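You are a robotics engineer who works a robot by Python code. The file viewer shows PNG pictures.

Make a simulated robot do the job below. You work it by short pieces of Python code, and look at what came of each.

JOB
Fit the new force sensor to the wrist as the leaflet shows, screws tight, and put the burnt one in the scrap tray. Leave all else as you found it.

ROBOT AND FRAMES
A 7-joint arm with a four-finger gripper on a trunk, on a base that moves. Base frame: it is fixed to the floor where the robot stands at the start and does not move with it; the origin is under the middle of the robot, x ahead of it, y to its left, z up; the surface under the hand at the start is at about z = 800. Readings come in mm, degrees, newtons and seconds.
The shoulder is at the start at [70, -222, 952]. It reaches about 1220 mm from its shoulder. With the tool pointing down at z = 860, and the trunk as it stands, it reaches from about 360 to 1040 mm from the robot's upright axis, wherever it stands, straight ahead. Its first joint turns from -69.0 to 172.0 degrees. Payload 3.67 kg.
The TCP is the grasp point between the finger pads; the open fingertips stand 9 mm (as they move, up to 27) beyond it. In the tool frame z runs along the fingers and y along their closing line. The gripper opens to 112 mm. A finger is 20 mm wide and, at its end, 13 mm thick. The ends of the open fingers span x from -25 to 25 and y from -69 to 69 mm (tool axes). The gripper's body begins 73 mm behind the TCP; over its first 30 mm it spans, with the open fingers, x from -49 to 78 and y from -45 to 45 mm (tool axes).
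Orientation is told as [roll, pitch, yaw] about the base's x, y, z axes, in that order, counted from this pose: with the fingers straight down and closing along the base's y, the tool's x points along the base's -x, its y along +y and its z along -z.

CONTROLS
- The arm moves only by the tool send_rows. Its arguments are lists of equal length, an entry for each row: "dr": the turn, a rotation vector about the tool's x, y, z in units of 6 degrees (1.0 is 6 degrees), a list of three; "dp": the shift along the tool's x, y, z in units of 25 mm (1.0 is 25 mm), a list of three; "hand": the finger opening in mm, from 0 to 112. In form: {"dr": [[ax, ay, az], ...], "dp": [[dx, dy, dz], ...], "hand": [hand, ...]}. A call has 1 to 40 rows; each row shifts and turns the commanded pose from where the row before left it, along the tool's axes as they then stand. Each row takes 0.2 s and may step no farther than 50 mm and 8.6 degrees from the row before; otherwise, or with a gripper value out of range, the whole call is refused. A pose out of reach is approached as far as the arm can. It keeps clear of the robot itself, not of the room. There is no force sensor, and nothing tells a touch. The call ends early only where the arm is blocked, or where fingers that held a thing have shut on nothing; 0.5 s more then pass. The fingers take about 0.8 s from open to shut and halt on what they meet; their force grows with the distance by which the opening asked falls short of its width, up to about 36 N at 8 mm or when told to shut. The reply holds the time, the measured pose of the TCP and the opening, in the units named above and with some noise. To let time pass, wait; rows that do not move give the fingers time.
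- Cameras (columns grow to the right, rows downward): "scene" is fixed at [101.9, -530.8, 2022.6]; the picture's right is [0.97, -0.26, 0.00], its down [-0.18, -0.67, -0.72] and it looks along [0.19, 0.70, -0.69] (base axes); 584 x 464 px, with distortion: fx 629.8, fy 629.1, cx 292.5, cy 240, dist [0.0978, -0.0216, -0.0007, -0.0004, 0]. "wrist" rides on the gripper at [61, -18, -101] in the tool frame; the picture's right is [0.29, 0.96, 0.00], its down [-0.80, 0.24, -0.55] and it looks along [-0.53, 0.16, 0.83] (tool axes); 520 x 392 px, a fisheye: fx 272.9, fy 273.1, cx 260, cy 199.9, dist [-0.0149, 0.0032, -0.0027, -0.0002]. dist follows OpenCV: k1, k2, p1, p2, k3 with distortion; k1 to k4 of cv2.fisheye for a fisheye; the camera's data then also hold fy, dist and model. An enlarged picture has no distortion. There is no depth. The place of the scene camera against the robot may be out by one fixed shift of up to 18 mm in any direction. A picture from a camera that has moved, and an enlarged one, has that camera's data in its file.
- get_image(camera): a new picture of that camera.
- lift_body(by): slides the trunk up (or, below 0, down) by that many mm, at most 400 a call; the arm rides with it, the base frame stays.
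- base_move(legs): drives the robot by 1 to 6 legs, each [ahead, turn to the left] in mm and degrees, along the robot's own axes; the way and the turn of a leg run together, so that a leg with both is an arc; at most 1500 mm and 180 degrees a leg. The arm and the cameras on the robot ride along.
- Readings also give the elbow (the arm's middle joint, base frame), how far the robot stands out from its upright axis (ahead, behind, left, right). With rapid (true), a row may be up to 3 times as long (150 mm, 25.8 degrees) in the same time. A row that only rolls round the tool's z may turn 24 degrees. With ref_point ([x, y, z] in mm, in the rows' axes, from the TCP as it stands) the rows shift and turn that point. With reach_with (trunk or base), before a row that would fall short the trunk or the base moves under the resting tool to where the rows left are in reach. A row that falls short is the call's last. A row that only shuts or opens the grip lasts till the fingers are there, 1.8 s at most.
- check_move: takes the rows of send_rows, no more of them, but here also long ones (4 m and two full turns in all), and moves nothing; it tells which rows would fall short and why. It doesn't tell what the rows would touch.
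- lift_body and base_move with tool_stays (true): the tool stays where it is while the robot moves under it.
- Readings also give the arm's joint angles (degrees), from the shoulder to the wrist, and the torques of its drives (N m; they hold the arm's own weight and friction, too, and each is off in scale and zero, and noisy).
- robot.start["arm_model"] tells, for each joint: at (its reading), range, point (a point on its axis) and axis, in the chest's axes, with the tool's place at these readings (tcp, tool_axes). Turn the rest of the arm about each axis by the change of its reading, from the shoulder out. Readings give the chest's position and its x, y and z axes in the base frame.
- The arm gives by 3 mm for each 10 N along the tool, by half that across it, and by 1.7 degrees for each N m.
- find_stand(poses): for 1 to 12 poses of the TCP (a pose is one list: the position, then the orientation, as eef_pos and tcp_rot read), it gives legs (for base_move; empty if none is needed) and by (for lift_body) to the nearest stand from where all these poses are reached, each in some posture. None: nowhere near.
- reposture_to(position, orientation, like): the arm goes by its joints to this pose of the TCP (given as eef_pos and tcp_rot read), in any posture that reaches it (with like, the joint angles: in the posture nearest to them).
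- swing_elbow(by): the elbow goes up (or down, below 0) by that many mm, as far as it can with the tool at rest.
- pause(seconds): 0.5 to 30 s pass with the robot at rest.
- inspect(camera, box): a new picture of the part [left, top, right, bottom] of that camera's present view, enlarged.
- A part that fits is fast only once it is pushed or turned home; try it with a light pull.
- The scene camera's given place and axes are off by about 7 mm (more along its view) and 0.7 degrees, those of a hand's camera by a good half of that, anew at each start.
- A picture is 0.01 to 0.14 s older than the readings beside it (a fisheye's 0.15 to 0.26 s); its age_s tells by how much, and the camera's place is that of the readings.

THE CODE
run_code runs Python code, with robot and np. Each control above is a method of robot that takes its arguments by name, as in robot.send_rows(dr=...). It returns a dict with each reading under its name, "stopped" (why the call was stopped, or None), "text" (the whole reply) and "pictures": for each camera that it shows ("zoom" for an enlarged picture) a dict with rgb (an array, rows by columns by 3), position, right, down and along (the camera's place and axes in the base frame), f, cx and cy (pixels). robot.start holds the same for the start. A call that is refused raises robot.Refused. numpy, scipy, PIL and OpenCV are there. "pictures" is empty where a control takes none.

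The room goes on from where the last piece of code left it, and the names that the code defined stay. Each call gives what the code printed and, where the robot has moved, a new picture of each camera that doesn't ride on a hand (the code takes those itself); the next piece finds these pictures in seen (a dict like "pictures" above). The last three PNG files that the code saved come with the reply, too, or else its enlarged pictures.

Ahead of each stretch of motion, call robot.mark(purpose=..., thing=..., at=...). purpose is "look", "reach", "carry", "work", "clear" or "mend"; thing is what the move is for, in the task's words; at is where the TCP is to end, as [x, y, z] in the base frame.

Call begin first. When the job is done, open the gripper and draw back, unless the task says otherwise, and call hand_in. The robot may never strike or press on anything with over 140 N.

Request:
begin()

```text
The code runs in /workdir/runs/start0.
time: 0.0
eef_pos: [345.0, 412.3, 978.7]
tcp_rot: [-0.1, 0.0, 0.0]
finger_gap: 111.9
joint angles: [117.9, -16.0, 100.0, 94.3, 116.8, 89.6, -67.4]
joint torques: [33.63, 14.3, 16.63, -8.38, -0.3, -0.36, 0.51]
elbow: [501.6, -42.3, 1187.8]
trunk travel left (down, up): [-400.0, 440.0]
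robot x, y, heading: [-0.1, -1.0, -0.1]
stands out: [594.0, 280.0, 491.0, 304.0]
chest position: [0.8, 0.5, 952.0]
chest axes: [[1.0, 0.0, -0.0002], [0.0, 1.0, 0.0], [0.0002, 0.0, 1.0]]
at 0 s; pictures: scene
```

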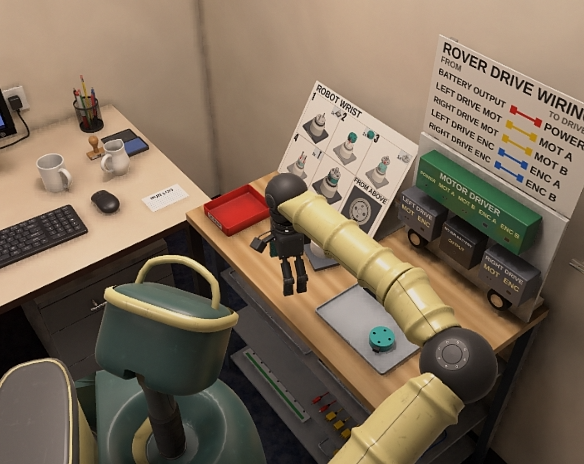

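```python
import PIL.Image as I
print({k:(v if k!='pictures' else list(v)) for k,v in robot.start.items()})
def sv(p,n):
    I.fromarray(np.asarray(p['rgb']).astype('uint8')).save(n)
r=robot.inspect(camera='scene',box=[270,75,430,240]); z1=r['pictures']['zoom']; sv(z1,'a.png'); print(r['text'])
r=robot.inspect(camera='scene',box=[190,170,430,380]); z2=r['pictures']['zoom']; sv(z2,'b.png')
r=robot.get_image(camera='wrist'); w0=r['pictures']['wrist']; sv(w0,'c.png'); print({k:v for k,v in w0.items() if k!='rgb'})
```

```text
{'stopped': None, 'text': 'time: 0.0\neef_pos: [345.0, 412.3, 978.7]\ntcp_rot: [-0.1, 0.0, 0.0]\nfinger_gap: 111.9\njoint angles: [117.9, -16.0, 100.0, 94.3, 116.8, 89.6, -67.4]\njoint torques: [33.63, 14.3, 16.63, -8.38, -0.3, -0.36, 0.51]\nelbow: [501.6, -42.3, 1187.8]\ntrunk travel left (down, up): [-400.0, 440.0]\nrobot x, y, heading: [-0.1, -1.0, -0.1]\nstands out: [594.0, 280.0, 491.0, 304.0]\nchest position: [0.8, 0.5, 952.0]\nchest axes: [[1.0, 0.0, -0.0002], [0.0, 1.0, 0.0], [0.0002, 0.0, 1.0]]', 'time': 0.0, 'eef_pos': [345.0, 412.3, 978.7], 'tcp_rot': [-0.1, 0.0, 0.0], 'finger_gap': 111.9, 'joint angles': [117.9, -16.0, 100.0, 94.3, 116.8, 89.6, -67.4], 'joint torques': [33.63, 14.3, 16.63, -8.38, -0.3, -0.36, 0.51], 'elbow': [501.6, -42.3, 1187.8], 'trunk travel left (down, up)': [-400.0, 440.0], 'robot x, y, heading': [-0.1, -1.0, -0.1], 'stands out': [594.0, 280.0, 491.0, 304.0], 'chest position': [0.8, 0.5, 952.0], 'chest axes': [[1.0, 0.0, -0.0002], [0.0, 1.0, 0.0], [0.0002, 0.0, 1.0]], 'pictures': ['scene', 'wrist'], 'arm_model': {'at': [117.95, -15.99, 100.04, 94.28, 116.8, 89.58, -67.4], 'range': [[-66.0, 170.0], [-23.0, 147.0], [-147.0, 147.0], [2.0, 144.0], [-164.0, 164.0], [-115.0, 115.0], [-172.0, 172.0]], 'point': [[69.9, -136.2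, 0.1], [69.9, -221.5, 0.1], [202.3, -178.6, 70.4], [499.7, -43.7, 235.4], [470.8, 110.7, 250.9], [345.5, 412.2, 248.7], [345.6, 412.2, 193.7]], 'axis': [[0.0, -1.0, 0.0], [0.4688, 0.0, -0.8833], [0.8491, 0.2754, 0.4507], [-0.4192, -0.1677, 0.8923], [-0.3837, 0.9234, -0.0068], [-0.9234, -0.3837, -0.0007], [0.0005, 0.0007, -1.0]], 'slides': [False, False, False, False, False, False, False], 'tcp': [345.7, 412.3, 27.2], 'tool_axes': [[-1.0, 0.0005, -0.0005], [0.0005, 1.0, 0.0007], [0.0005, 0.0007, -1.0]]}}
2.82 times; it has an f, cx and cy of its own
{'position': array([ 284.9,  393.9, 1081.6]), 'right': array([-2.880e-01,  9.577e-01,  2.000e-04]), 'down': array([0.7976, 0.2398, 0.5534]), 'along': array([ 0.5299,  0.1595, -0.8329]), 'f': 272.9, 'cx': 260.0, 'cy': 199.9, 'fy': 273.1, 'dist': array([-0.0149,  0.0032, -0.0027, -0.0002]), 'model': 'fisheye', 'age_s': 0.226}
at 0 s; pictures: a.png, b.png, c.png
```

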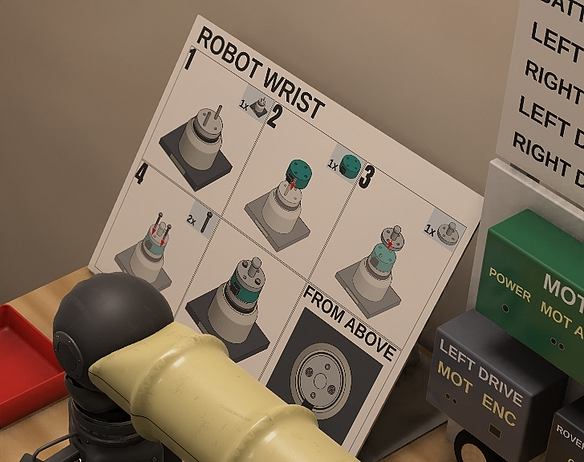

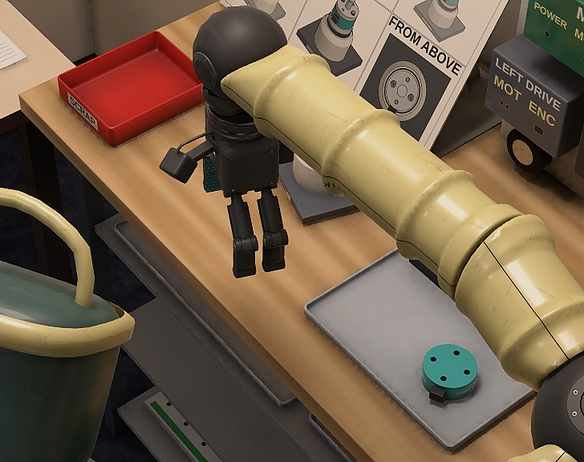

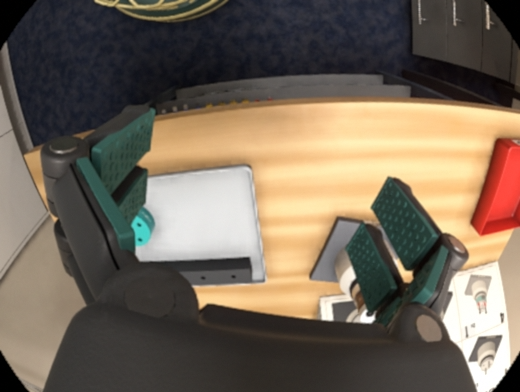

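```python
r=robot.inspect(camera='scene',box=[295,85,385,160]); sv(r['pictures']['zoom'],'a.png')
r=robot.inspect(camera='scene',box=[340,130,425,205]); sv(r['pictures']['zoom'],'b.png')
r=robot.inspect(camera='scene',box=[280,135,360,205]); sv(r['pictures']['zoom'],'c.png')
```

```text
at 0 s; pictures: a.png, b.png, c.png
```

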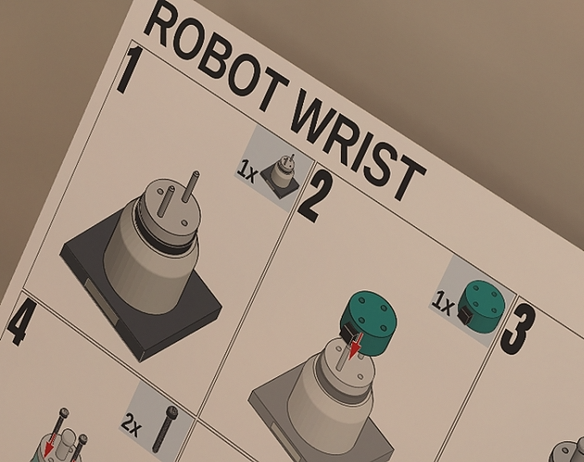

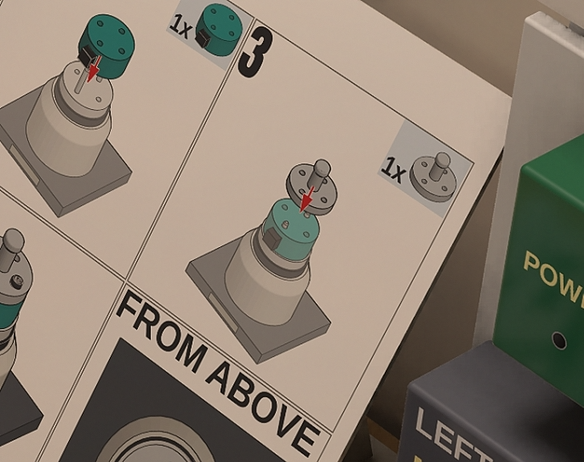

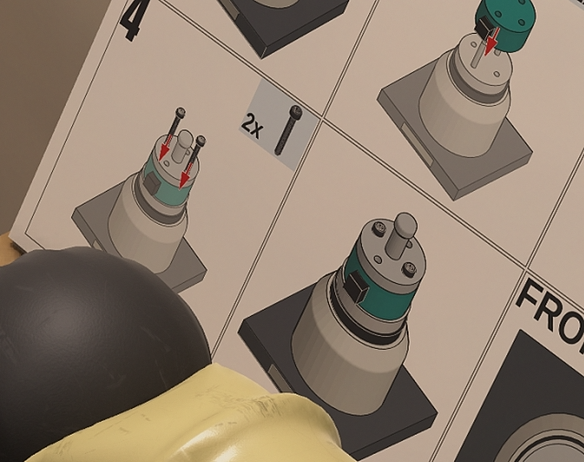

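```python
r=robot.inspect(camera='scene',box=[330,175,395,240]); sv(r['pictures']['zoom'],'a.png')
r=robot.inspect(camera='wrist',box=[290,190,440,340]); sv(r['pictures']['zoom'],'b.png')
r=robot.inspect(camera='wrist',box=[110,150,290,310]); sv(r['pictures']['zoom'],'c.png')
```

```text
at 0 s; pictures: a.png, b.png, c.png
```

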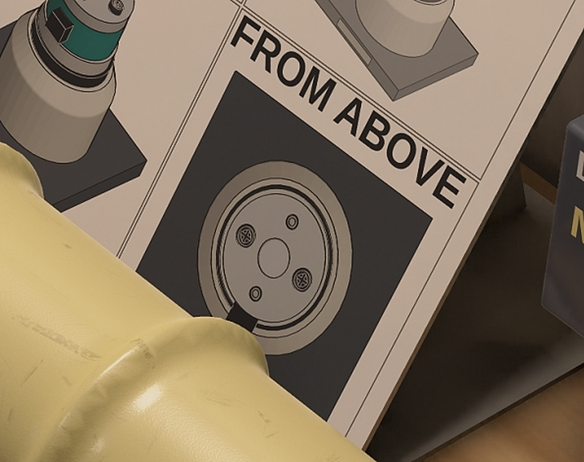

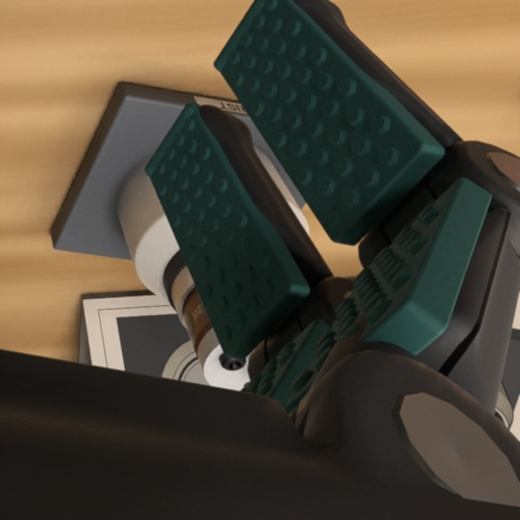

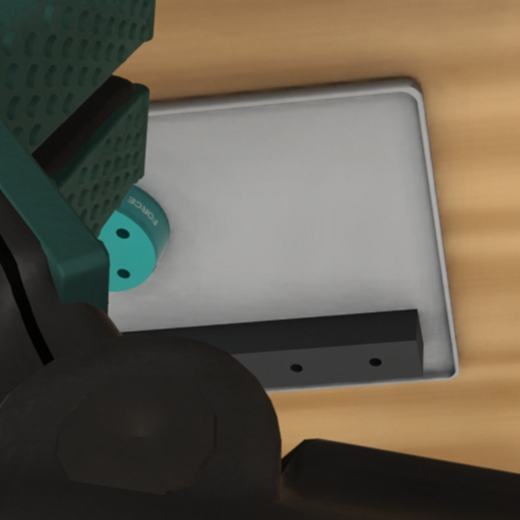

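```python
import cv2
from scipy.spatial.transform import Rotation as Ro
np.set_printoptions(precision=2,suppress=True,linewidth=160)
def ray(p,uv):
    K=np.array([[p['f'],0,p['cx']],[0,p.get('fy',p['f']),p['cy']],[0,0,1.]])
    pt=np.array([[uv]],float)
    if p.get('model')=='fisheye': n=cv2.fisheye.undistortPoints(pt,K,np.array(p['dist'],float))[0,0]
    elif p.get('dist') is not None: n=cv2.undistortPoints(pt,K,np.array(p['dist'],float))[0,0]
    else: n=[(uv[0]-p['cx'])/K[0,0],(uv[1]-p['cy'])/K[1,1]]
    d=n[0]*np.array(p['right'])+n[1]*np.array(p['down'])+np.array(p['along'])
    return np.array(p['position'],float),d/np.linalg.norm(d)
def onz(p,uv,z):
    o,d=ray(p,uv); return o+d*(z-o[2])/d[2]
def proj(p,X):
    X=np.atleast_2d(np.array(X,float))-np.array(p['position'])
    C=np.stack([X@np.array(p['right']),X@np.array(p['down']),X@np.array(p['along'])],1)
    K=np.array([[p['f'],0,p['cx']],[0,p.get('fy',p['f']),p['cy']],[0,0,1.]])
    if p.get('model')=='fisheye': return cv2.fisheye.projectPoints(C[:,None],np.zeros(3),np.zeros(3),K,np.array(p['dist'],float))[0][:,0]
    d=p.get('dist'); d=np.zeros(5) if d is None else np.array(d,float)
    return cv2.projectPoints(C[:,None],np.zeros(3),np.zeros(3),K,d)[0][:,0]
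def tri(obs):
    A=np.zeros((3,3));b=np.zeros(3);rs=[ray(p,uv) for p,uv in obs]
    for o,d in rs:
        M=np.eye(3)-np.outer(d,d);A+=M;b+=M@o
    X=np.linalg.solve(A,b)
    return X,[float(np.linalg.norm(np.cross(X-o,d))) for o,d in rs]
s0=robot.start['pictures']['scene']
print({k:v for k,v in s0.items() if k!='rgb'})
print({k:v for k,v in z2.items() if k!='rgb'})
for n,uv,z in [('tray c1',(305,308),805),('tray c2',(452,450),805),('tray c3',(396,250),805),('sensor top',(450,365),825),('stand c',(305,222),808),('stand c2',(279,166),808),('red1',(58,78),825),('red2',(107,127),825),('red3',(160,32),825),('table corner',(20,95),800),('table edge',(350,420),800)]:
    print(n,onz(z2,uv,z))
for n,uv,z in [('tray',(251,166),805),('tray',(266,282),805),('stand',(338,217),808),('stand',(310,278),808),('bar',(251,258),803),('hole',(236,277),830),('hole',(203,277),830),('red',(497,139),825),('red',(476,233),825),('edge',(260,102),800),('edge',(400,98),800),('tablec',(24,153),800),('leaf',(320,296),800),('leaf',(497,262),800)]:
    print(n,onz(w0,uv,z))
r=robot.inspect(camera='scene',box=[290,215,370,285]); sv(r['pictures']['zoom'],'a.png')
r=robot.inspect(camera='scene',box=[340,260,440,375]); sv(r['pictures']['zoom'],'b.png')
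```

```text
{'position': array([ 101.9, -530.8, 2022.6]), 'right': array([ 0.97, -0.26,  0.  ]), 'down': array([-0.18, -0.67, -0.72]), 'along': array([ 0.19,  0.7 , -0.69]), 'f': 629.8, 'cx': 292.5, 'cy': 240.0, 'fy': 629.1, 'dist': array([ 0.1 , -0.02, -0.  , -0.  ,  0.  ]), 'model': 'radial', 'age_s': 0.061}
{'position': array([ 101.9, -530.8, 2022.6]), 'right': array([ 0.97, -0.26,  0.  ]), 'down': array([-0.18, -0.67, -0.72]), 'along': array([ 0.19,  0.7 , -0.69]), 'f': 1389.0, 'cx': 253.6, 'cy': 154.2, 'age_s': 0.061}
tray c1 [424.79 436.77 805.  ]
tray c2 [517.02 214.11 805.  ]
tray c3 [554.15 493.73 805.  ]
sensor top [547.2 303.9 825. ]
stand c [462.54 562.8  808.  ]
stand c2 [458.85 663.8  808.  ]
red1 [217.64 883.87 825.  ]
red2 [262.17 772.74 825.  ]
red3 [368.57 943.22 825.  ]
table corner [165.54 892.22 800.  ]
table edge [427.92 280.79 800.  ]
tray [419.79 423.89 805.  ]
tray [607.51 500.89 805.  ]
stand [455.33 550.82 808.  ]
stand [576.81 563.42 808.  ]
bar [563.03 463.92 803.  ]
hole [580.16 447.25 830.  ]
hole [596.06 401.86 830.  ]
red [264.39 716.89 825.  ]
red [408.31 803.13 825.  ]
edge [347.26 412.7  800.  ]
edge [287.36 558.85 800.  ]
tablec [485.14  84.49 800.  ]
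leaf [627.61 607.06 800.  ]
leaf [ 471.09 1008.55  800.  ]
at 0 s; pictures: a.png, b.png
```

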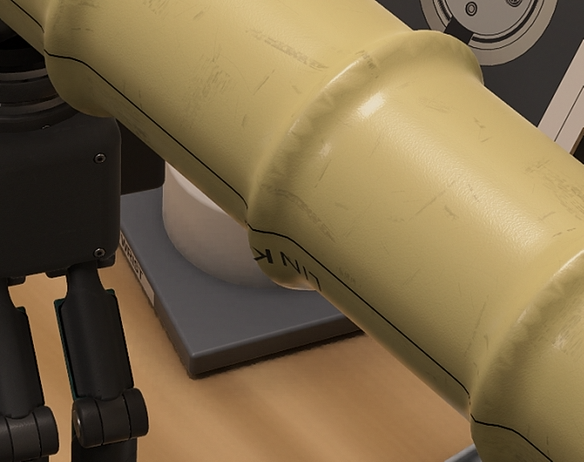

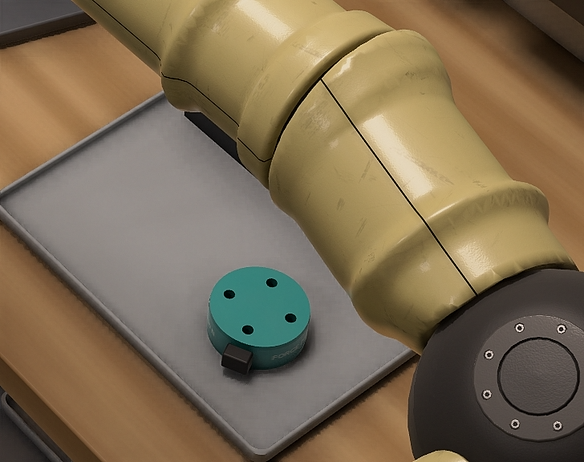

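```python
r=robot.inspect(camera='wrist',box=[10,120,170,320]); sv(r['pictures']['zoom'],'a.png')
r=robot.inspect(camera='wrist',box=[400,120,520,392]); sv(r['pictures']['zoom'],'b.png')
r=robot.inspect(camera='scene',box=[220,330,380,464]); sv(r['pictures']['zoom'],'c.png')
```

```text
at 0 s; pictures: a.png, b.png, c.png
```

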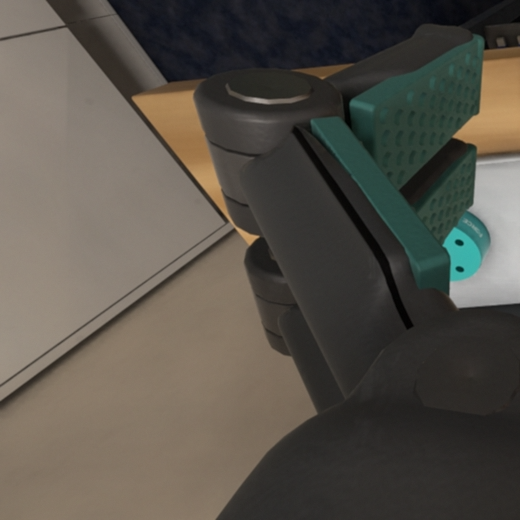

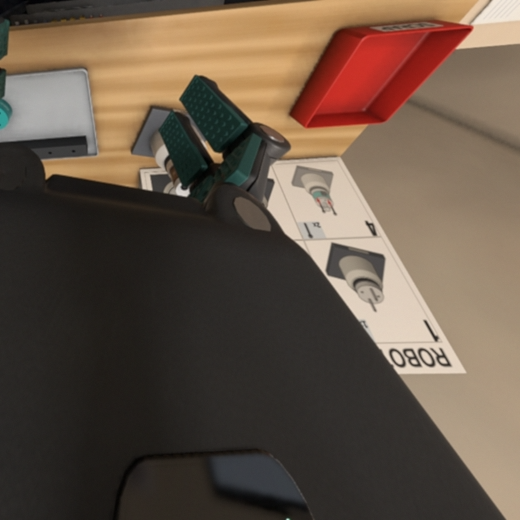

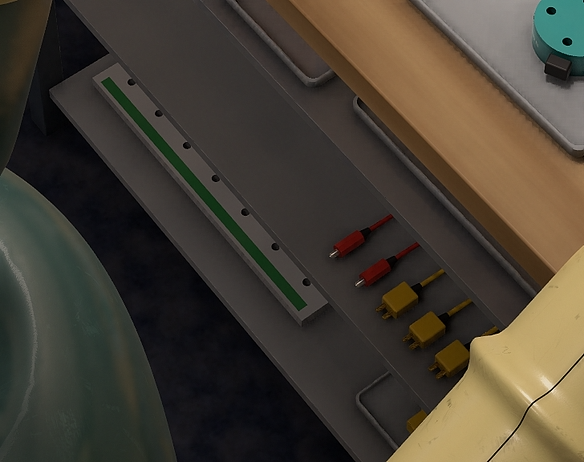

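```python
R0=np.diag([-1.,1,-1])
def RR(rpy): return Ro.from_euler('xyz',rpy,degrees=True).as_matrix()@R0
def RPY(R): return Ro.from_matrix(R@R0).as_euler('xyz',degrees=True)
class S: pass
S.p=np.array([345.3,412.3,978.9]); S.R=RR([0,0,0]); S.h=112.; S.last=robot.start
def brief(r):
    print('t',r['time'],'pos',r['eef_pos'],'rot',r['tcp_rot'],'gap',r['finger_gap'],'stop',r['stopped'],'\n  q',r['joint angles'],'\n  tq',r['joint torques'],'elbow',r['elbow'],'cmd',S.p,RPY(S.R))
def rows_from(poses,p=None,R=None):
    p=S.p if p is None else p; R=S.R if R is None else R
    dr=[];dp=[];hd=[]
    for P,Q,h in poses:
        dp.append((R.T@(P-p)/25).tolist()); dr.append((Ro.from_matrix(R.T@Q).as_rotvec(degrees=True)/6).tolist()); hd.append(float(h)); p,R=P,Q
    return dict(dr=dr,dp=dp,hand=hd)
def seg(a,b,step=35,rstep=7.5,ease=True,n=None):
    (p0,Ra,h0),(p1,Rb,h1)=a,b
    p1=np.array(p1,float)
    rv=Ro.from_matrix(Ra.T@Rb).as_rotvec()
    m=max(np.linalg.norm(p1-p0)/step,np.degrees(np.linalg.norm(rv))/rstep)
    if n is None: n=max(1,int(np.ceil(m*(1.25 if ease else 1))))
    t=np.arange(1,n+1)/n
    if ease: t=0.5*t+0.5*(3*t*t-2*t**3)
    return [(p0+(p1-p0)*u,Ra@Ro.from_rotvec(rv*u).as_matrix(),h0+(h1-h0)*u) for u in t]
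def cur(): return (S.p.copy(),S.R.copy(),S.h)
def run(poses,quiet=False):
    for i in range(0,len(poses),40):
        ch=poses[i:i+40]
        r=robot.send_rows(**rows_from(ch))
        S.p,S.R,S.h=np.array(ch[-1][0],float),ch[-1][1],ch[-1][2]; S.last=r
        if r['stopped']:
            print('STOPPED',r['text']); break
    if not quiet: brief(r)
    return r
def go(p,rpy=None,h=None,R=None,quiet=False,**k):
    if R is None: R=S.R if rpy is None else RR(rpy)
    return run(seg(cur(),(p,R,S.h if h is None else h),**k),quiet)
def wpic(n=None):
    p=robot.get_image(camera='wrist')['pictures']['wrist']
    if n: sv(p,n)
    return p
def zoom(cam,box,n=None):
    p=robot.inspect(camera=cam,box=[int(round(b)) for b in box])['pictures']['zoom']
    if n: sv(p,n)
    return p
for z in (900,920,940,960): print(onz(w0,(357,294),z))
tgt=[505,530,1050]
ps=seg(cur(),(tgt,RR([0,0,5]),112))
print(robot.check_move(**rows_from(ps))['text'])
robot.mark(purpose='reach',thing='screws of the wrist',at=tgt)
r=run(ps); print(r['text'], list(r['pictures']))
w1=wpic('a.png')
```

```text
[494.08 575.15 900.  ]
[471.04 555.19 920.  ]
[448.   535.22 940.  ]
[424.97 515.26 960.  ]
would fall short: row 4, 5, 6, 7, 8 (row 4: the arm would meet the robot's body; short by 4.0 mm and 0.0 degrees; no clear posture reaches the last pose from here; it does with the tool turned by [19.0, 23.0, 0.0] degrees about the base axes; with reach_with the robot looks for a place from which the rows are in reach)
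t 1.3 pos [421.9, 468.1, 1013.5] rot [-0.1, 0.2, 2.4] gap 111.9 stop None 
  q [117.9, -20.6, 99.8, 77.6, 115.7, 94.8, -80.8] 
  tq [35.66, 16.79, 15.91, -7.64, -0.3, -0.44, 0.51] elbow [486.2, -5.2, 1177.7] cmd [ 505.  530. 1050.] [0. 0. 5.]
time: 1.3
eef_pos: [421.9, 468.1, 1013.5]
tcp_rot: [-0.1, 0.2, 2.4]
finger_gap: 111.9
joint angles: [117.9, -20.6, 99.8, 77.6, 115.7, 94.8, -80.8]
joint torques: [35.66, 16.79, 15.91, -7.64, -0.3, -0.44, 0.51]
elbow: [486.2, -5.2, 1177.7]
out of reach, approached as far as the arm can: row 4 (row 4: the arm would meet the robot's body; short by 4.0 mm and 0.0 degrees)
joints allow a turn about the tool's z of: [50.0, -80.0]
trunk travel left (down, up): [-400.0, 440.0]
robot x, y, heading: [-0.1, -1.0, -0.1]
stands out: [577.0, 280.0, 548.0, 308.0]
chest position: [0.7, 0.6, 952.0]
chest axes: [[1.0, -0.0001, -0.0001], [0.0001, 1.0, -0.0001], [0.0001, 0.0001, 1.0]] []
at 1 s; pictures: scene, a.png
```

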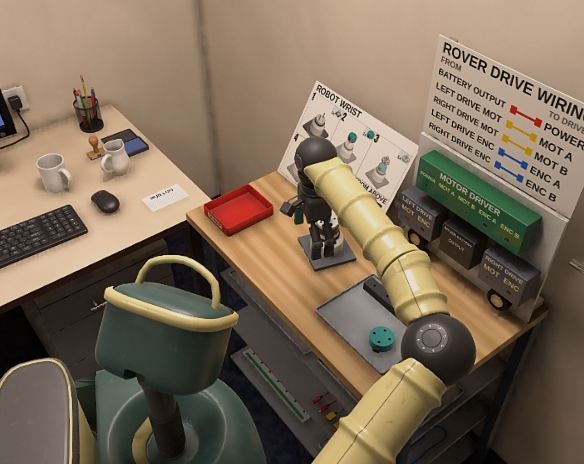

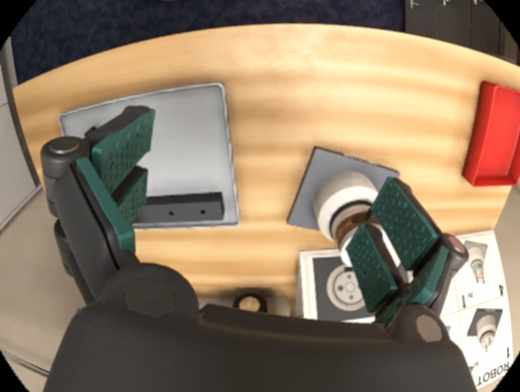

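```python
S.p=np.array(r['eef_pos']); S.R=RR(r['tcp_rot'])
s1=seen['scene']
za=zoom('wrist',[280,135,420,285],'a.png')
zb=zoom('scene',[290,205,370,275],'b.png')
zc=zoom('scene',[310,260,440,380],'c.png')
print(tri([(w0,(251,166)),(w1,(223,83))]))
print(tri([(w0,(338,217)),(w1,(315,147))]))
print(tri([(w0,(236,277)),(w1,(203,211))]))
print(tri([(w0,(203,277)),(w1,(171,213))]))
P=[[505,605,1050,0,0,5],[505,605,890,0,0,5],[505,605,910,0,0,-90],[505,605,910,0,0,90],[580,447,850,0,0,20],[547,304,815,0,0,30],[315,850,850,0,0,20],[315,850,1000,0,0,20]]
print(robot.find_stand(poses=P))
```

```text
(array([420.91, 423.79, 803.14]), [0.367989828803133, 0.367989828803102])
(array([460.91, 555.37, 799.42]), [0.43369199649405166, 0.43369199649420753])
(array([577.63, 445.56, 833.16]), [1.369057548757448, 1.369057548757467])
(array([605.39, 401.92, 822.61]), [0.205875667494431, 0.20587566749445954])
{'stopped': None, 'text': 'legs: [[0.0, -90.0], [-300.0, 0.0], [0.0, 105.0]]\nby: 0.0', 'legs': [[0.0, -90.0], [-300.0, 0.0], [0.0, 105.0]], 'by': 0.0, 'pictures': {}}
at 1 s; pictures: scene, a.png, b.png, c.png
```

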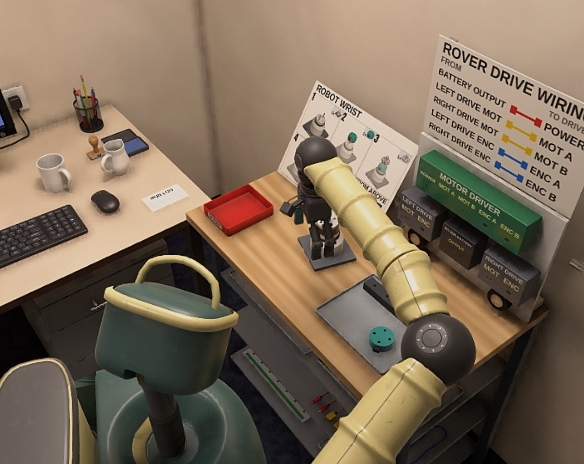

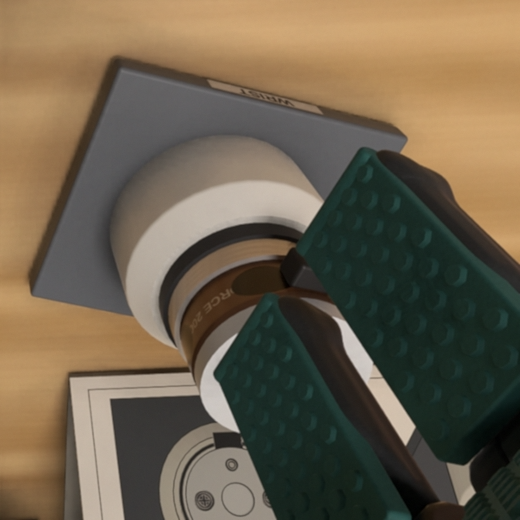

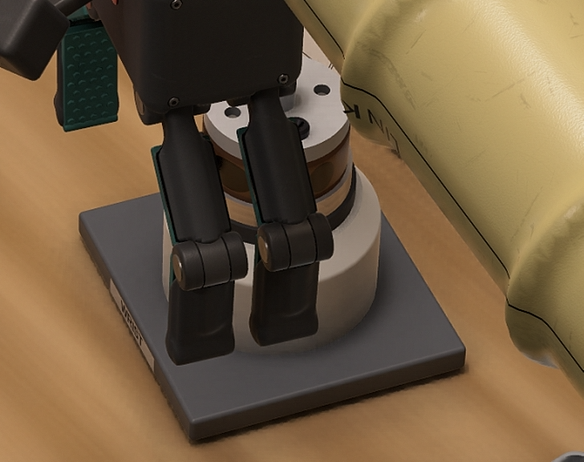

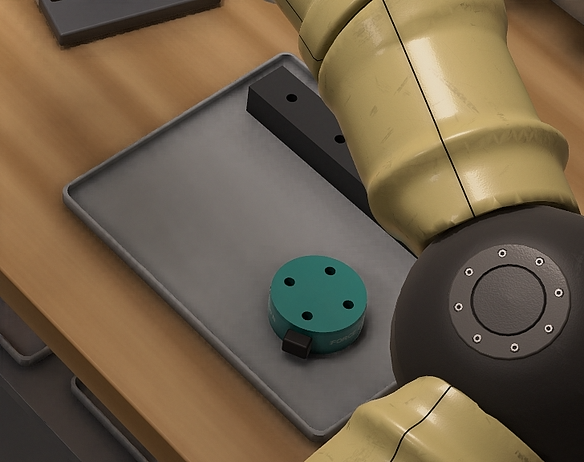

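```python
def Rz(a): return Ro.from_euler('z',a,degrees=True).as_matrix()
way=[([505,560,1040],5),([510,607,900],5),([510,607,1000],5),([580,447,1000],22),([580,447,850],22),([620,340,1050],22),([547,304,815],30),([547,304,1000],30),([315,850,1000],22),([315,850,830],22)]
for th in (25,35,45,55,65):
    T=Rz(-th)
    ps=[(T@S.p,T@S.R,112)]+[(T@np.array(p,float),T@RR([0,0,y]),112) for p,y in way]
    try: print(th,robot.check_move(**rows_from(ps))['text'])
    except Exception as e: print(th,e)
print(onz(w0,(165,22),100),onz(w0,(230,0),100),onz(w0,(415,55),0),onz(w0,(510,80),0))
```

```text
25 would fall short: row 10, 11 (row 10: the arm would meet the robot's body; short by 179.0 mm and 2.0 degrees; no clear posture reaches the last pose from here; with reach_with the robot looks for a place from which the rows are in reach)
35 would fall short: row 10, 11 (row 10: the arm would meet the robot's body; short by 95.0 mm and 2.0 degrees; no clear posture reaches the last pose from here; it does with the tool turned by [29.0, -7.0, 0.0] degrees about the base axes; with reach_with the robot looks for a place from which the rows are in reach)
45 would fall short: row 10, 11 (row 10: the arm would meet the robot's body; short by 19.0 mm and 0.0 degrees; another posture of the arm reaches the last pose; with reach_with the robot looks for a place from which the rows are in reach)
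55 every row is in reach
65 every row is in reach
[290.23  48.66 100.  ] [167.96 253.78 100.  ] [  85.56 1014.65    0.  ] [-137.52 1649.58    0.  ]
at 1 s; pictures: scene
```

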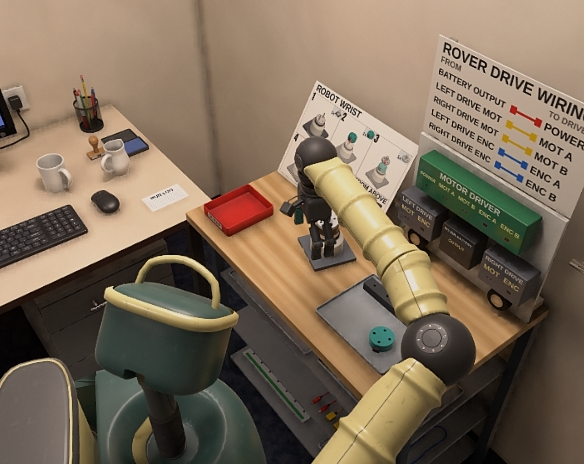

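```python
robot.mark(purpose='reach',thing='screws of the wrist',at=[422,468,1013])
r=robot.base_move(legs=[[0,55]],tool_stays=True); print(r['text'])
S.p=np.array(r['eef_pos']); S.R=RR(r['tcp_rot']); S.last=r
zb=zoom('scene',[290,180,470,380],'b.png')
```

```text
time: 9.7
eef_pos: [422.8, 470.2, 1012.6]
tcp_rot: [0.0, -0.1, 2.6]
finger_gap: 111.9
joint angles: [117.8, 38.5, 89.0, 109.1, 115.8, 98.3, -55.3]
joint torques: [41.1, -5.88, 16.21, -7.3, -0.35, -0.52, 0.46]
elbow: [680.6, 72.6, 1150.2]
trunk travel left (down, up): [-400.0, 440.0]
robot x, y, heading: [-1.0, 1.0, 55.2]
stands out: [702.0, 280.0, 300.0, 594.0]
chest position: [1.2, 0.4, 951.5]
chest axes: [[0.5717, 0.8204, -0.0003], [-0.8204, 0.5717, 0.0005], [0.0005, -0.0001, 1.0]]
at 10 s; pictures: scene, b.png
```

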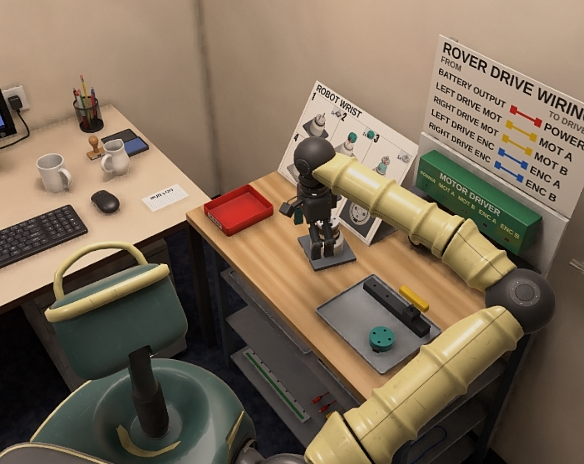

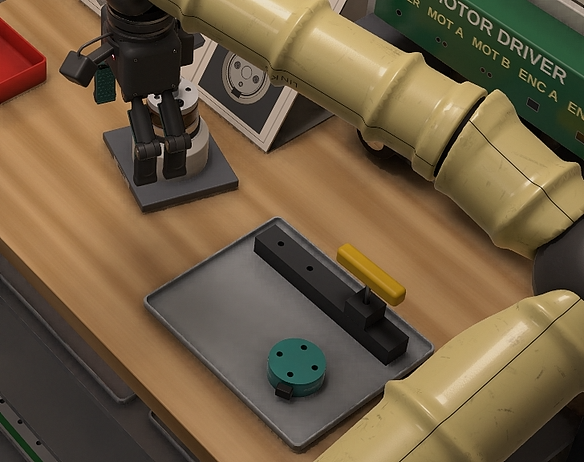

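```python
s2=seen['scene']
zd=zoom('scene',[375,275,450,340],'a.png')
ze=zoom('scene',[340,265,415,325],'b.png')
zf=zoom('scene',[345,310,420,370],'c.png')
w2=wpic()
```

```text
at 10 s; pictures: a.png, b.png, c.png
```

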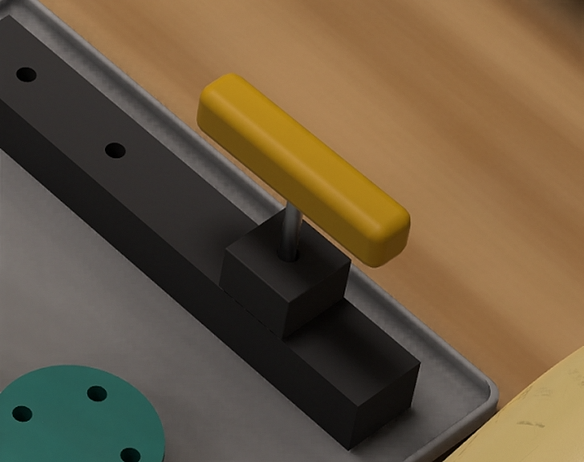

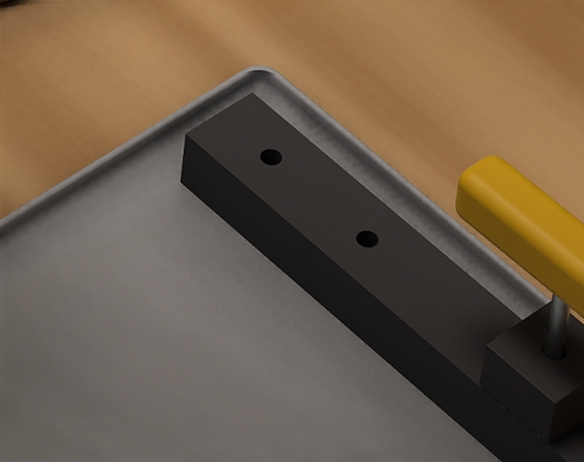

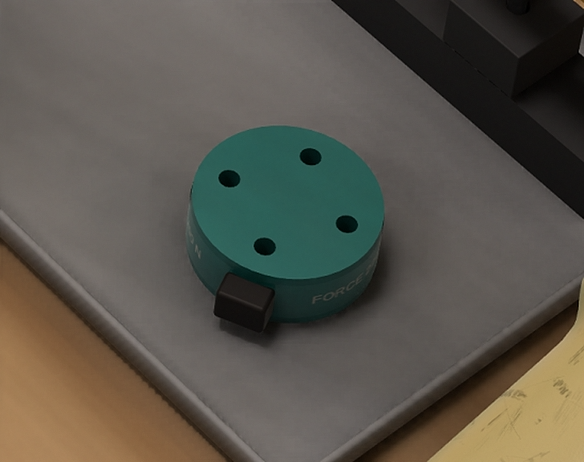

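```python
L=[wpic() for i in range(6)]
for p in L: print(np.array(p['position']),np.round(p['right'],4).tolist(),np.round(p['along'],4).tolist())
r=robot.get_image(camera='wrist'); print(r['text'], r.keys())
for n,p,uv,z in [('h1',ze,(270.5,157),830),('h2',ze,(367,239),830),('bar tl',ze,(186,134),830),('bar tb',ze,(252,93),830),('bar bl',ze,(181,182),802),('bar tr',zd,(357,405),830),('bar trb',zd,(420,362),830),('blk hole',zd,(289,256),855),('blk c',zd,(289,302),855),('blk cb',zd,(284,338),830),('hd l',zd,(222,83),920),('hd r',zd,(392,222),920),('hd l',zd,(222,83),905),('hd r',zd,(392,222),905),('tray',zc,(64,192),805),('stand',zb,(190,443),798),
  ('s1',zf,(229,178.5),825),('s2',zf,(310.5,157),825),('s3',zf,(346.5,224),825),('s4',zf,(264.5,246.5),825),('sl',zf,(192,198),825),('sr',zf,(384,207),825)]:
    print(n,onz(p,uv,z))
zoom('wrist',[120,170,250,250],'a.png');zoom('wrist',[335,165,455,285],'b.png');zoom('wrist',[60,95,190,235],'c.png')
```

```text
[ 361.1  447.4 1113.7] [-0.3325, 0.9431, -0.001] [0.5248, 0.1842, -0.8311]
[ 361.1  447.4 1113.7] [-0.3325, 0.9431, -0.001] [0.5248, 0.1842, -0.8311]
[ 361.1  447.4 1113.7] [-0.3325, 0.9431, -0.001] [0.5248, 0.1842, -0.8311]
[ 361.1  447.4 1113.7] [-0.3325, 0.9431, -0.001] [0.5248, 0.1842, -0.8311]
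[ 361.1  447.4 1113.7] [-0.3325, 0.9431, -0.001] [0.5248, 0.1842, -0.8311]
[ 361.1  447.4 1113.7] [-0.3325, 0.9431, -0.001] [0.5248, 0.1842, -0.8311]
taken dict_keys(['stopped', 'text', 'taken', 'pictures'])
h1 [585.54 454.98 830.  ]
h2 [603.19 413.02 830.  ]
bar tl [562.07 471.99 830.  ]
bar tb [589.72 483.71 830.  ]
bar bl [563.81 475.36 802.  ]
bar tr [639.9  286.55 830.  ]
bar trb [667.7  297.83 830.  ]
blk hole [631.95 333.77 855.  ]
blk c [624.14 315.32 855.  ]
blk cb [627.55 319.37 830.  ]
hd l [610.16 360.07 920.  ]
hd r [639.83 290.1  920.  ]
hd l [617.07 372.19 905.  ]
hd r [647.15 301.27 905.  ]
tray [424.38 437.05 805.  ]
stand [417.06 253.9  798.  ]
s1 [532.59 316.06 825.  ]
s2 [559.89 317.3  825.  ]
s3 [561.15 290.25 825.  ]
s4 [533.9  288.82 825.  ]
sl [518.97 311.98 825.  ]
sr [574.64 293.3  825.  ]
at 10 s; pictures: a.png, b.png, c.png
```

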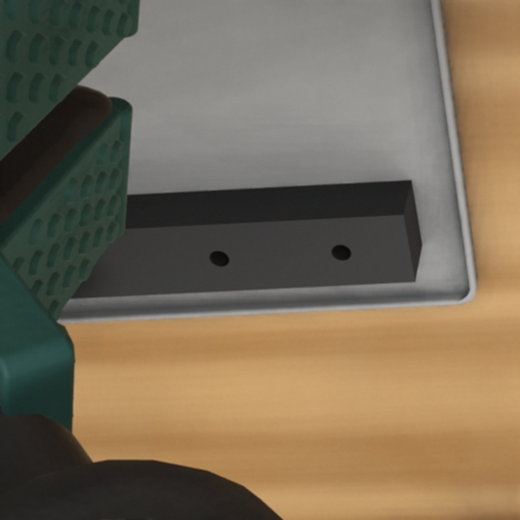

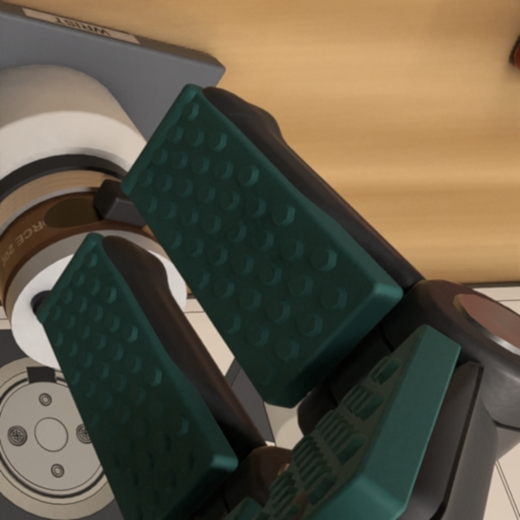

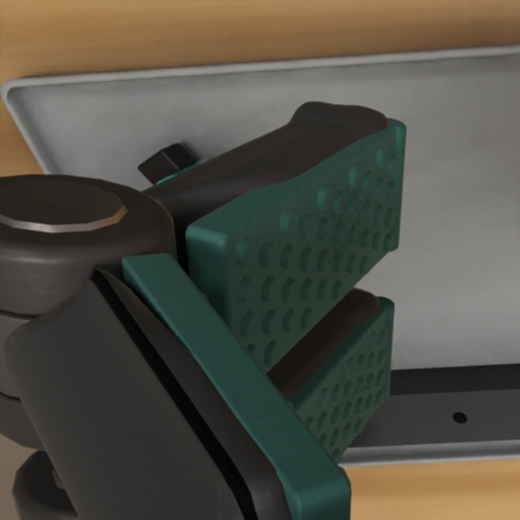

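```python
print(onz(w0,(48,213),0),onz(w0,(2,263),0))
ws=robot.start['pictures']['wrist']; print(ws['position'],w0['position'],w1['position'])
def safe(ps):
    t=robot.check_move(**rows_from(ps[:40]))['text']
    if 'every row is in reach' not in t: raise RuntimeError(t)
    return ps
def go(p,rpy=None,h=None,R=None,quiet=False,**k):
    if R is None: R=S.R if rpy is None else RR(rpy)
    return run(safe(seg(cur(),(p,R,S.h if h is None else h),**k)),quiet)
robot.mark(purpose='reach',thing='screwdriver',at=[626,327,905])
r=go([555,385,1005],[0,0,-40],h=80)
w3=wpic('a.png'); print(w3['position'],w3['right'],w3['along'])
def camrel(p,r):
    R=RR(r['tcp_rot']); return R.T@(np.array(p['position'])-r['eef_pos']), R.T@np.stack([p['right'],p['down'],p['along']],1)
print(camrel(w3,r)[0],np.round(camrel(w3,r)[1],4).tolist())
print(camrel(ws,robot.start)[0],np.round(camrel(ws,robot.start)[1],4).tolist())
```

```text
[1457.59 -663.36    0.  ] [ 2400.18 -1589.79     0.  ]
[ 284.9  393.9 1081.6] [ 284.9  393.9 1081.6] [ 362.3  447.2 1115.1]
t 11.8 pos [555.1, 385.4, 1005.8] rot [0.1, 0.2, -39.8] gap 79.7 stop None 
  q [122.4, 53.5, 82.1, 111.1, 114.5, 100.0, -26.6] 
  tq [36.44, -13.07, 15.43, -7.24, -0.16, -0.41, 0.44] elbow [711.9, -60.6, 1131.3] cmd [ 555.  385. 1005.] [  0.   0. -40.]
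[ 496.7  409.7 1107.5] [0.39 0.92 0.  ] [ 0.51 -0.22 -0.83]
[  60.78  -18.54 -101.52] [[0.2867, -0.7969, -0.5318], [0.9581, 0.2393, 0.1579], [0.0016, -0.5548, 0.832]]
[  60.1   -18.58 -102.87] [[0.288, -0.7976, -0.5299], [0.9577, 0.2388, 0.161], [-0.0019, -0.5538, 0.8326]]
at 12 s; pictures: scene, a.png
```

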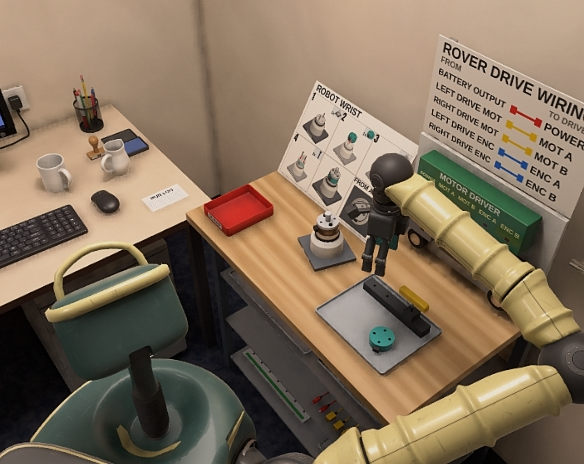

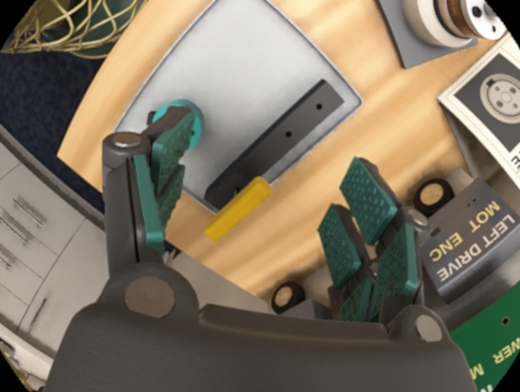

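```python
s3=seen['scene']
zs=zoom('scene',[292,205,364,275],'a.png')
z3a=zoom('wrist',[195,165,285,250],'b.png')
z3b=zoom('wrist',[260,70,370,165],'c.png')
```

```text
at 12 s; pictures: a.png, b.png, c.png
```

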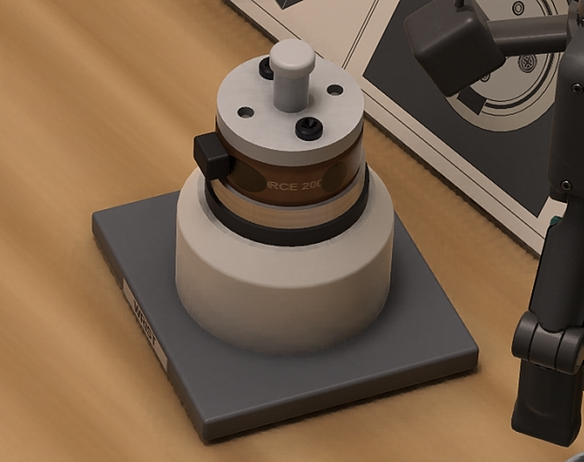

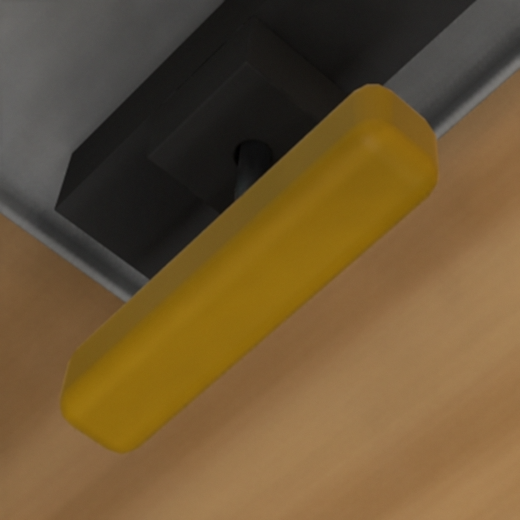

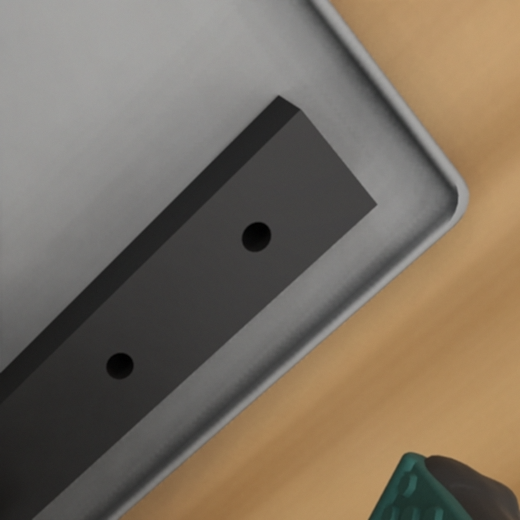

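```python
zs2=zoom('scene',[308,207,346,240],'a.png')
z3c=zoom('wrist',[430,0,515,55],'b.png')
z3d=zoom('wrist',[440,45,520,150],'c.png')
```

```text
at 12 s; pictures: a.png, b.png, c.png
```

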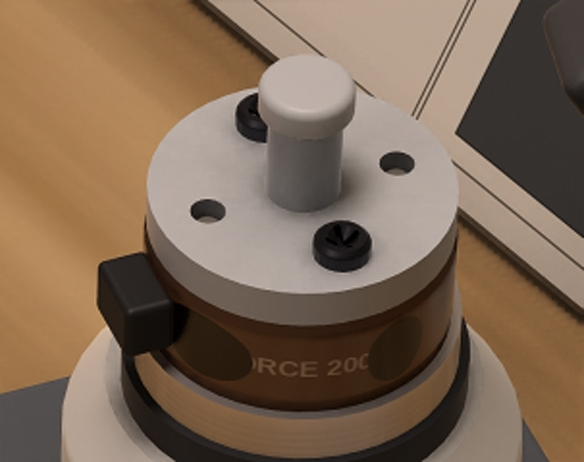

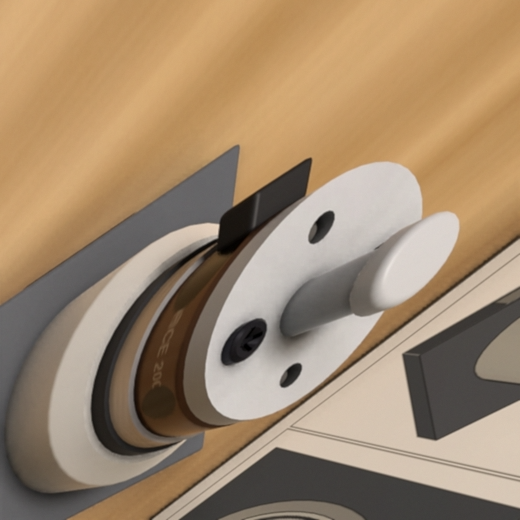

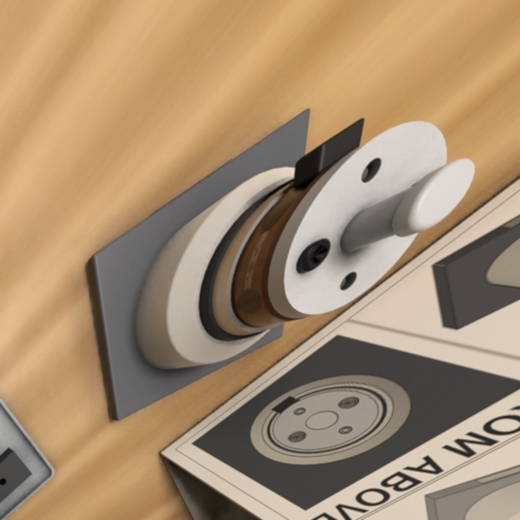

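```python
from scipy.optimize import least_squares
# nominal wrist camera in the tool frame
cpos=np.array([61.,-18.3,-101.5])
a_=np.radians(16.75); b_=np.arcsin(0.5540)
c_right=np.array([np.sin(a_),np.cos(a_),0]); fw=np.array([-np.cos(a_),np.sin(a_),0])
c_al=fw*np.sin(b_)+np.array([0,0,np.cos(b_)]); c_dn=np.cross(c_al,c_right)
CR=np.stack([c_right,c_dn,c_al],1); print(CR)
def camR(p):
    M=np.stack([p['right'],p['down'],p['along']],1).astype(float); U,_,V=np.linalg.svd(M); return U@V
def toolpose(p):
    R=camR(p)@CR.T; return np.array(p['position'])-R@cpos,R
def isw(p): return p['position'][2]<1800
CAL=np.zeros(12)
def fix(p,cal=None):
    cal=CAL if cal is None else cal
    q=dict(p); M=camR(p)
    if isw(p):
        Rt=M@CR.T; q['position']=np.array(p['position'])+Rt@cal[0:3]; M=M@Ro.from_rotvec(cal[3:6],degrees=True).as_matrix()
    else:
        q['position']=np.array(p['position'])+cal[6:9]; M=M@Ro.from_rotvec(cal[9:12],degrees=True).as_matrix()
    q['right'],q['down'],q['along']=M.T; return q
OBS=[]
def add(p,**k):
    q={a:b for a,b in p.items() if a!='rgb'}
    for n,uv in k.items(): OBS.append((q,n,uv))
add(w0,h1=(236,277),h2=(203,277),st1=(338,217))
add(w1,h1=(203,211),h2=(171,213))
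add(za,st1=(121,68),st2=(31,295),st4=(408,139))
add(ze,h1=(270.5,157),h2=(367,239),b1=(186,134),b2=(252,93),b1b=(181,182))
add(zd,b3=(357,405),b4=(420,362),dh=(289,256),k1=(224,250),k3=(289,302))
add(z3b,h1=(256.5,237),h2=(119.5,366),b1=(300,109),b2=(377,204),b1b=(279,96))
add(z3a,b3=(55,208),k1=(248,63),k3=(149,157),dh=(252,157))
add(zs,st1=(204,426),st2=(478,353),st4=(92,213))
add(zs2,f1=(207.5,210.5),f2=(397,163),sA=(342,238),knob=(307,87))
add(z3c,f1=(321,227),f2=(290.5,375),sA=(251,338),knob=(416,260))
add(z3d,st1=(94,257),st2=(117,419),st4=(309,109))
PTS={}
def ba(verbose=True):
    global CAL
    names=sorted({n for _,n,_ in OBS}); names=[n for n in names if sum(o[1]==n for o in OBS)>1]
    ob=[o for o in OBS if o[1] in names]
    pre=[]
    for p,n,uv in ob:
        o,d=ray(p,uv); M=camR(p); M0=np.stack([p['right'],p['down'],p['along']],1)
        dc=np.linalg.solve(M0,d); dc/=np.linalg.norm(dc)
        pre.append((o,M,dc,isw(p),names.index(n),p['f']))
    X0=np.array([PTS[n] if n in PTS else tri([(fix(p),uv) for p,m,uv in ob if m==n])[0] for n in names])
    def res(x,raw=False):
        cal=x[:12];X=x[12:].reshape(-1,3);out=[]
        Rw=Ro.from_rotvec(cal[3:6],degrees=True).as_matrix();Rs=Ro.from_rotvec(cal[9:12],degrees=True).as_matrix()
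        for o,M,dc,w,i,f in pre:
            if w: oo=o+M@CR.T@cal[:3]; d=M@Rw@dc
            else: oo=o+cal[6:9]; d=M@Rs@dc
            v=X[i]-oo; D=np.linalg.norm(v); D0=np.linalg.norm(X0[i]-o)
            e=np.cross(v/D,d)*D0
            out.append(e if raw else e/np.hypot(D0/f*0.8,0.1))
        if raw: return out
        return np.concatenate(out+[cal/np.array([3,3,3,.35,.35,.35,12,12,12,.6,.6,.6])])
    s=least_squares(res,np.concatenate([CAL,X0.ravel()]))
    CAL=s.x[:12]; sd=np.sqrt(np.diag(np.linalg.inv(s.jac.T@s.jac)))
    for i,n in enumerate(names): PTS[n]=s.x[12+3*i:15+3*i]
    print('cost',2*s.cost,'n',len(ob),'cal',CAL,'\n sd',sd[:12])
    if verbose:
        e=res(s.x,True)
        for i,n in enumerate(names): print(n,PTS[n],'sd',sd[12+3*i:15+3*i],'res',np.array([np.linalg.norm(a) for a,o in zip(e,ob) if o[1]==n]))
ba()
for p in (w0,w1,w2,w3): t,R=toolpose(p); print(t,RPY(R))
print(tri([(fix(zd),(222,83)),(fix(z3a),(405,160))]),tri([(fix(zd),(392,222)),(fix(z3a),(98,430))]))
```

```text
[[ 0.29 -0.8  -0.53]
 [ 0.96  0.24  0.16]
 [ 0.   -0.55  0.83]]
cost 45.522027956746044 n 40 cal [  3.68   1.43   0.33   0.25   0.     0.37  -6.89 -21.21   4.5    0.05  -0.02   0.23] 
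 sd [1.6  1.7  2.95 0.18 0.25 0.23 7.56 7.38 8.45 0.27 0.26 0.28]
b1 [559.61 463.46 821.04] sd [1.53 1.57 3.64] res [0.19 0.12]
b1b [559.97 463.67 796.65] sd [1.52 1.59 3.76] res [0.05 0.04]
b2 [587.84 475.32 820.88] sd [1.68 1.69 3.71] res [0.02 0.01]
b3 [637.32 274.97 821.34] sd [1.55 1.3  3.69] res [0.35 0.17]
dh [632.57 327.12 840.92] sd [1.59 1.33 3.58] res [0.07 0.03]
f1 [492.24 625.67 906.37] sd [2.03 3.53 4.24] res [0.01 0.12]
f2 [531.22 629.33 905.97] sd [2.47 5.28 5.56] res [0.01 0.18]
h1 [583.46 446.01 821.08] sd [1.58 1.53 3.62] res [2.97 1.85 0.04 0.12]
h2 [600.96 403.17 821.33] sd [1.56 1.41 3.62] res [1.24 1.3  0.12 0.03]
k1 [612.85 335.78 840.81] sd [1.5  1.28 3.56] res [0.63 0.24]
k3 [624.23 308.13 841.15] sd [1.52 1.29 3.57] res [0.16 0.07]
knob [511.45 626.88 932.02] sd [2.15 4.18 4.6 ] res [0.02 0.27]
sA [512.92 607.26 910.45] sd [2.1  4.02 4.66] res [0.02 0.17]
st1 [456.88 558.09 801.65] sd [1.65 1.92 3.65] res [2.88 0.19 0.25 0.52]
st2 [577.34 566.04 804.34] sd [2.   2.12 3.83] res [0.67 0.4  1.12]
st4 [446.3  690.03 803.34] sd [2.16 3.53 4.42] res [0.14 0.11 0.74]
[345.83 412.18 980.05] [-0.    0.04 -0.01]
[ 422.15  467.97 1013.39] [-0.03  0.19  2.41]
[ 421.46  468.52 1012.36] [-0.01 -0.16  2.67]
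[ 555.1   384.81 1005.87] [  0.03   0.13 -39.89]
(array([617.41, 366.2 , 891.47]), [0.34024604787175217, 0.34024604787172674]) (array([646.94, 292.56, 893.33]), [0.20325837484002449, 0.20325837484001652])
at 12 s; pictures: none, as the robot has not moved
```

```python
robot.mark(purpose='reach',thing='screwdriver',at=[632,328,892])
r=go([632,328,950],[0,0,-67.6],h=46)
w4=wpic('a.png'); t,R=toolpose(w4); print(t,RPY(R))
def zat(X,half,n=None,p=None,cam='wrist'):
    p=(wpic() if cam=='wrist' else s0) if p is None else p
    u,v=proj(fix(p),X)[0]
    W,H=(520,392) if cam=='wrist' else (584,464)
    return zoom(cam,[max(0,u-half),max(0,v-half),min(W,u+half),min(H,v+half)],n)
z4a=zat([632,328,885],80,'b.png',w4)
z4b=zat([545,295,815],45,'c.png',w4)
```

```text
t 13.9 pos [631.2, 328.4, 952.2] rot [0.1, 0.2, -67.7] gap 45.9 stop None 
  q [122.1, 63.2, 77.2, 113.3, 109.2, 98.9, -7.2] 
  tq [33.39, -15.41, 16.55, -6.16, -0.24, -0.38, 0.53] elbow [722.4, -137.4, 1084.8] cmd [632. 328. 950.] [  0.    0.  -67.6]
[630.75 327.08 951.88] [  0.1    0.05 -67.65]
at 14 s; pictures: scene, a.png, b.png, c.png
```

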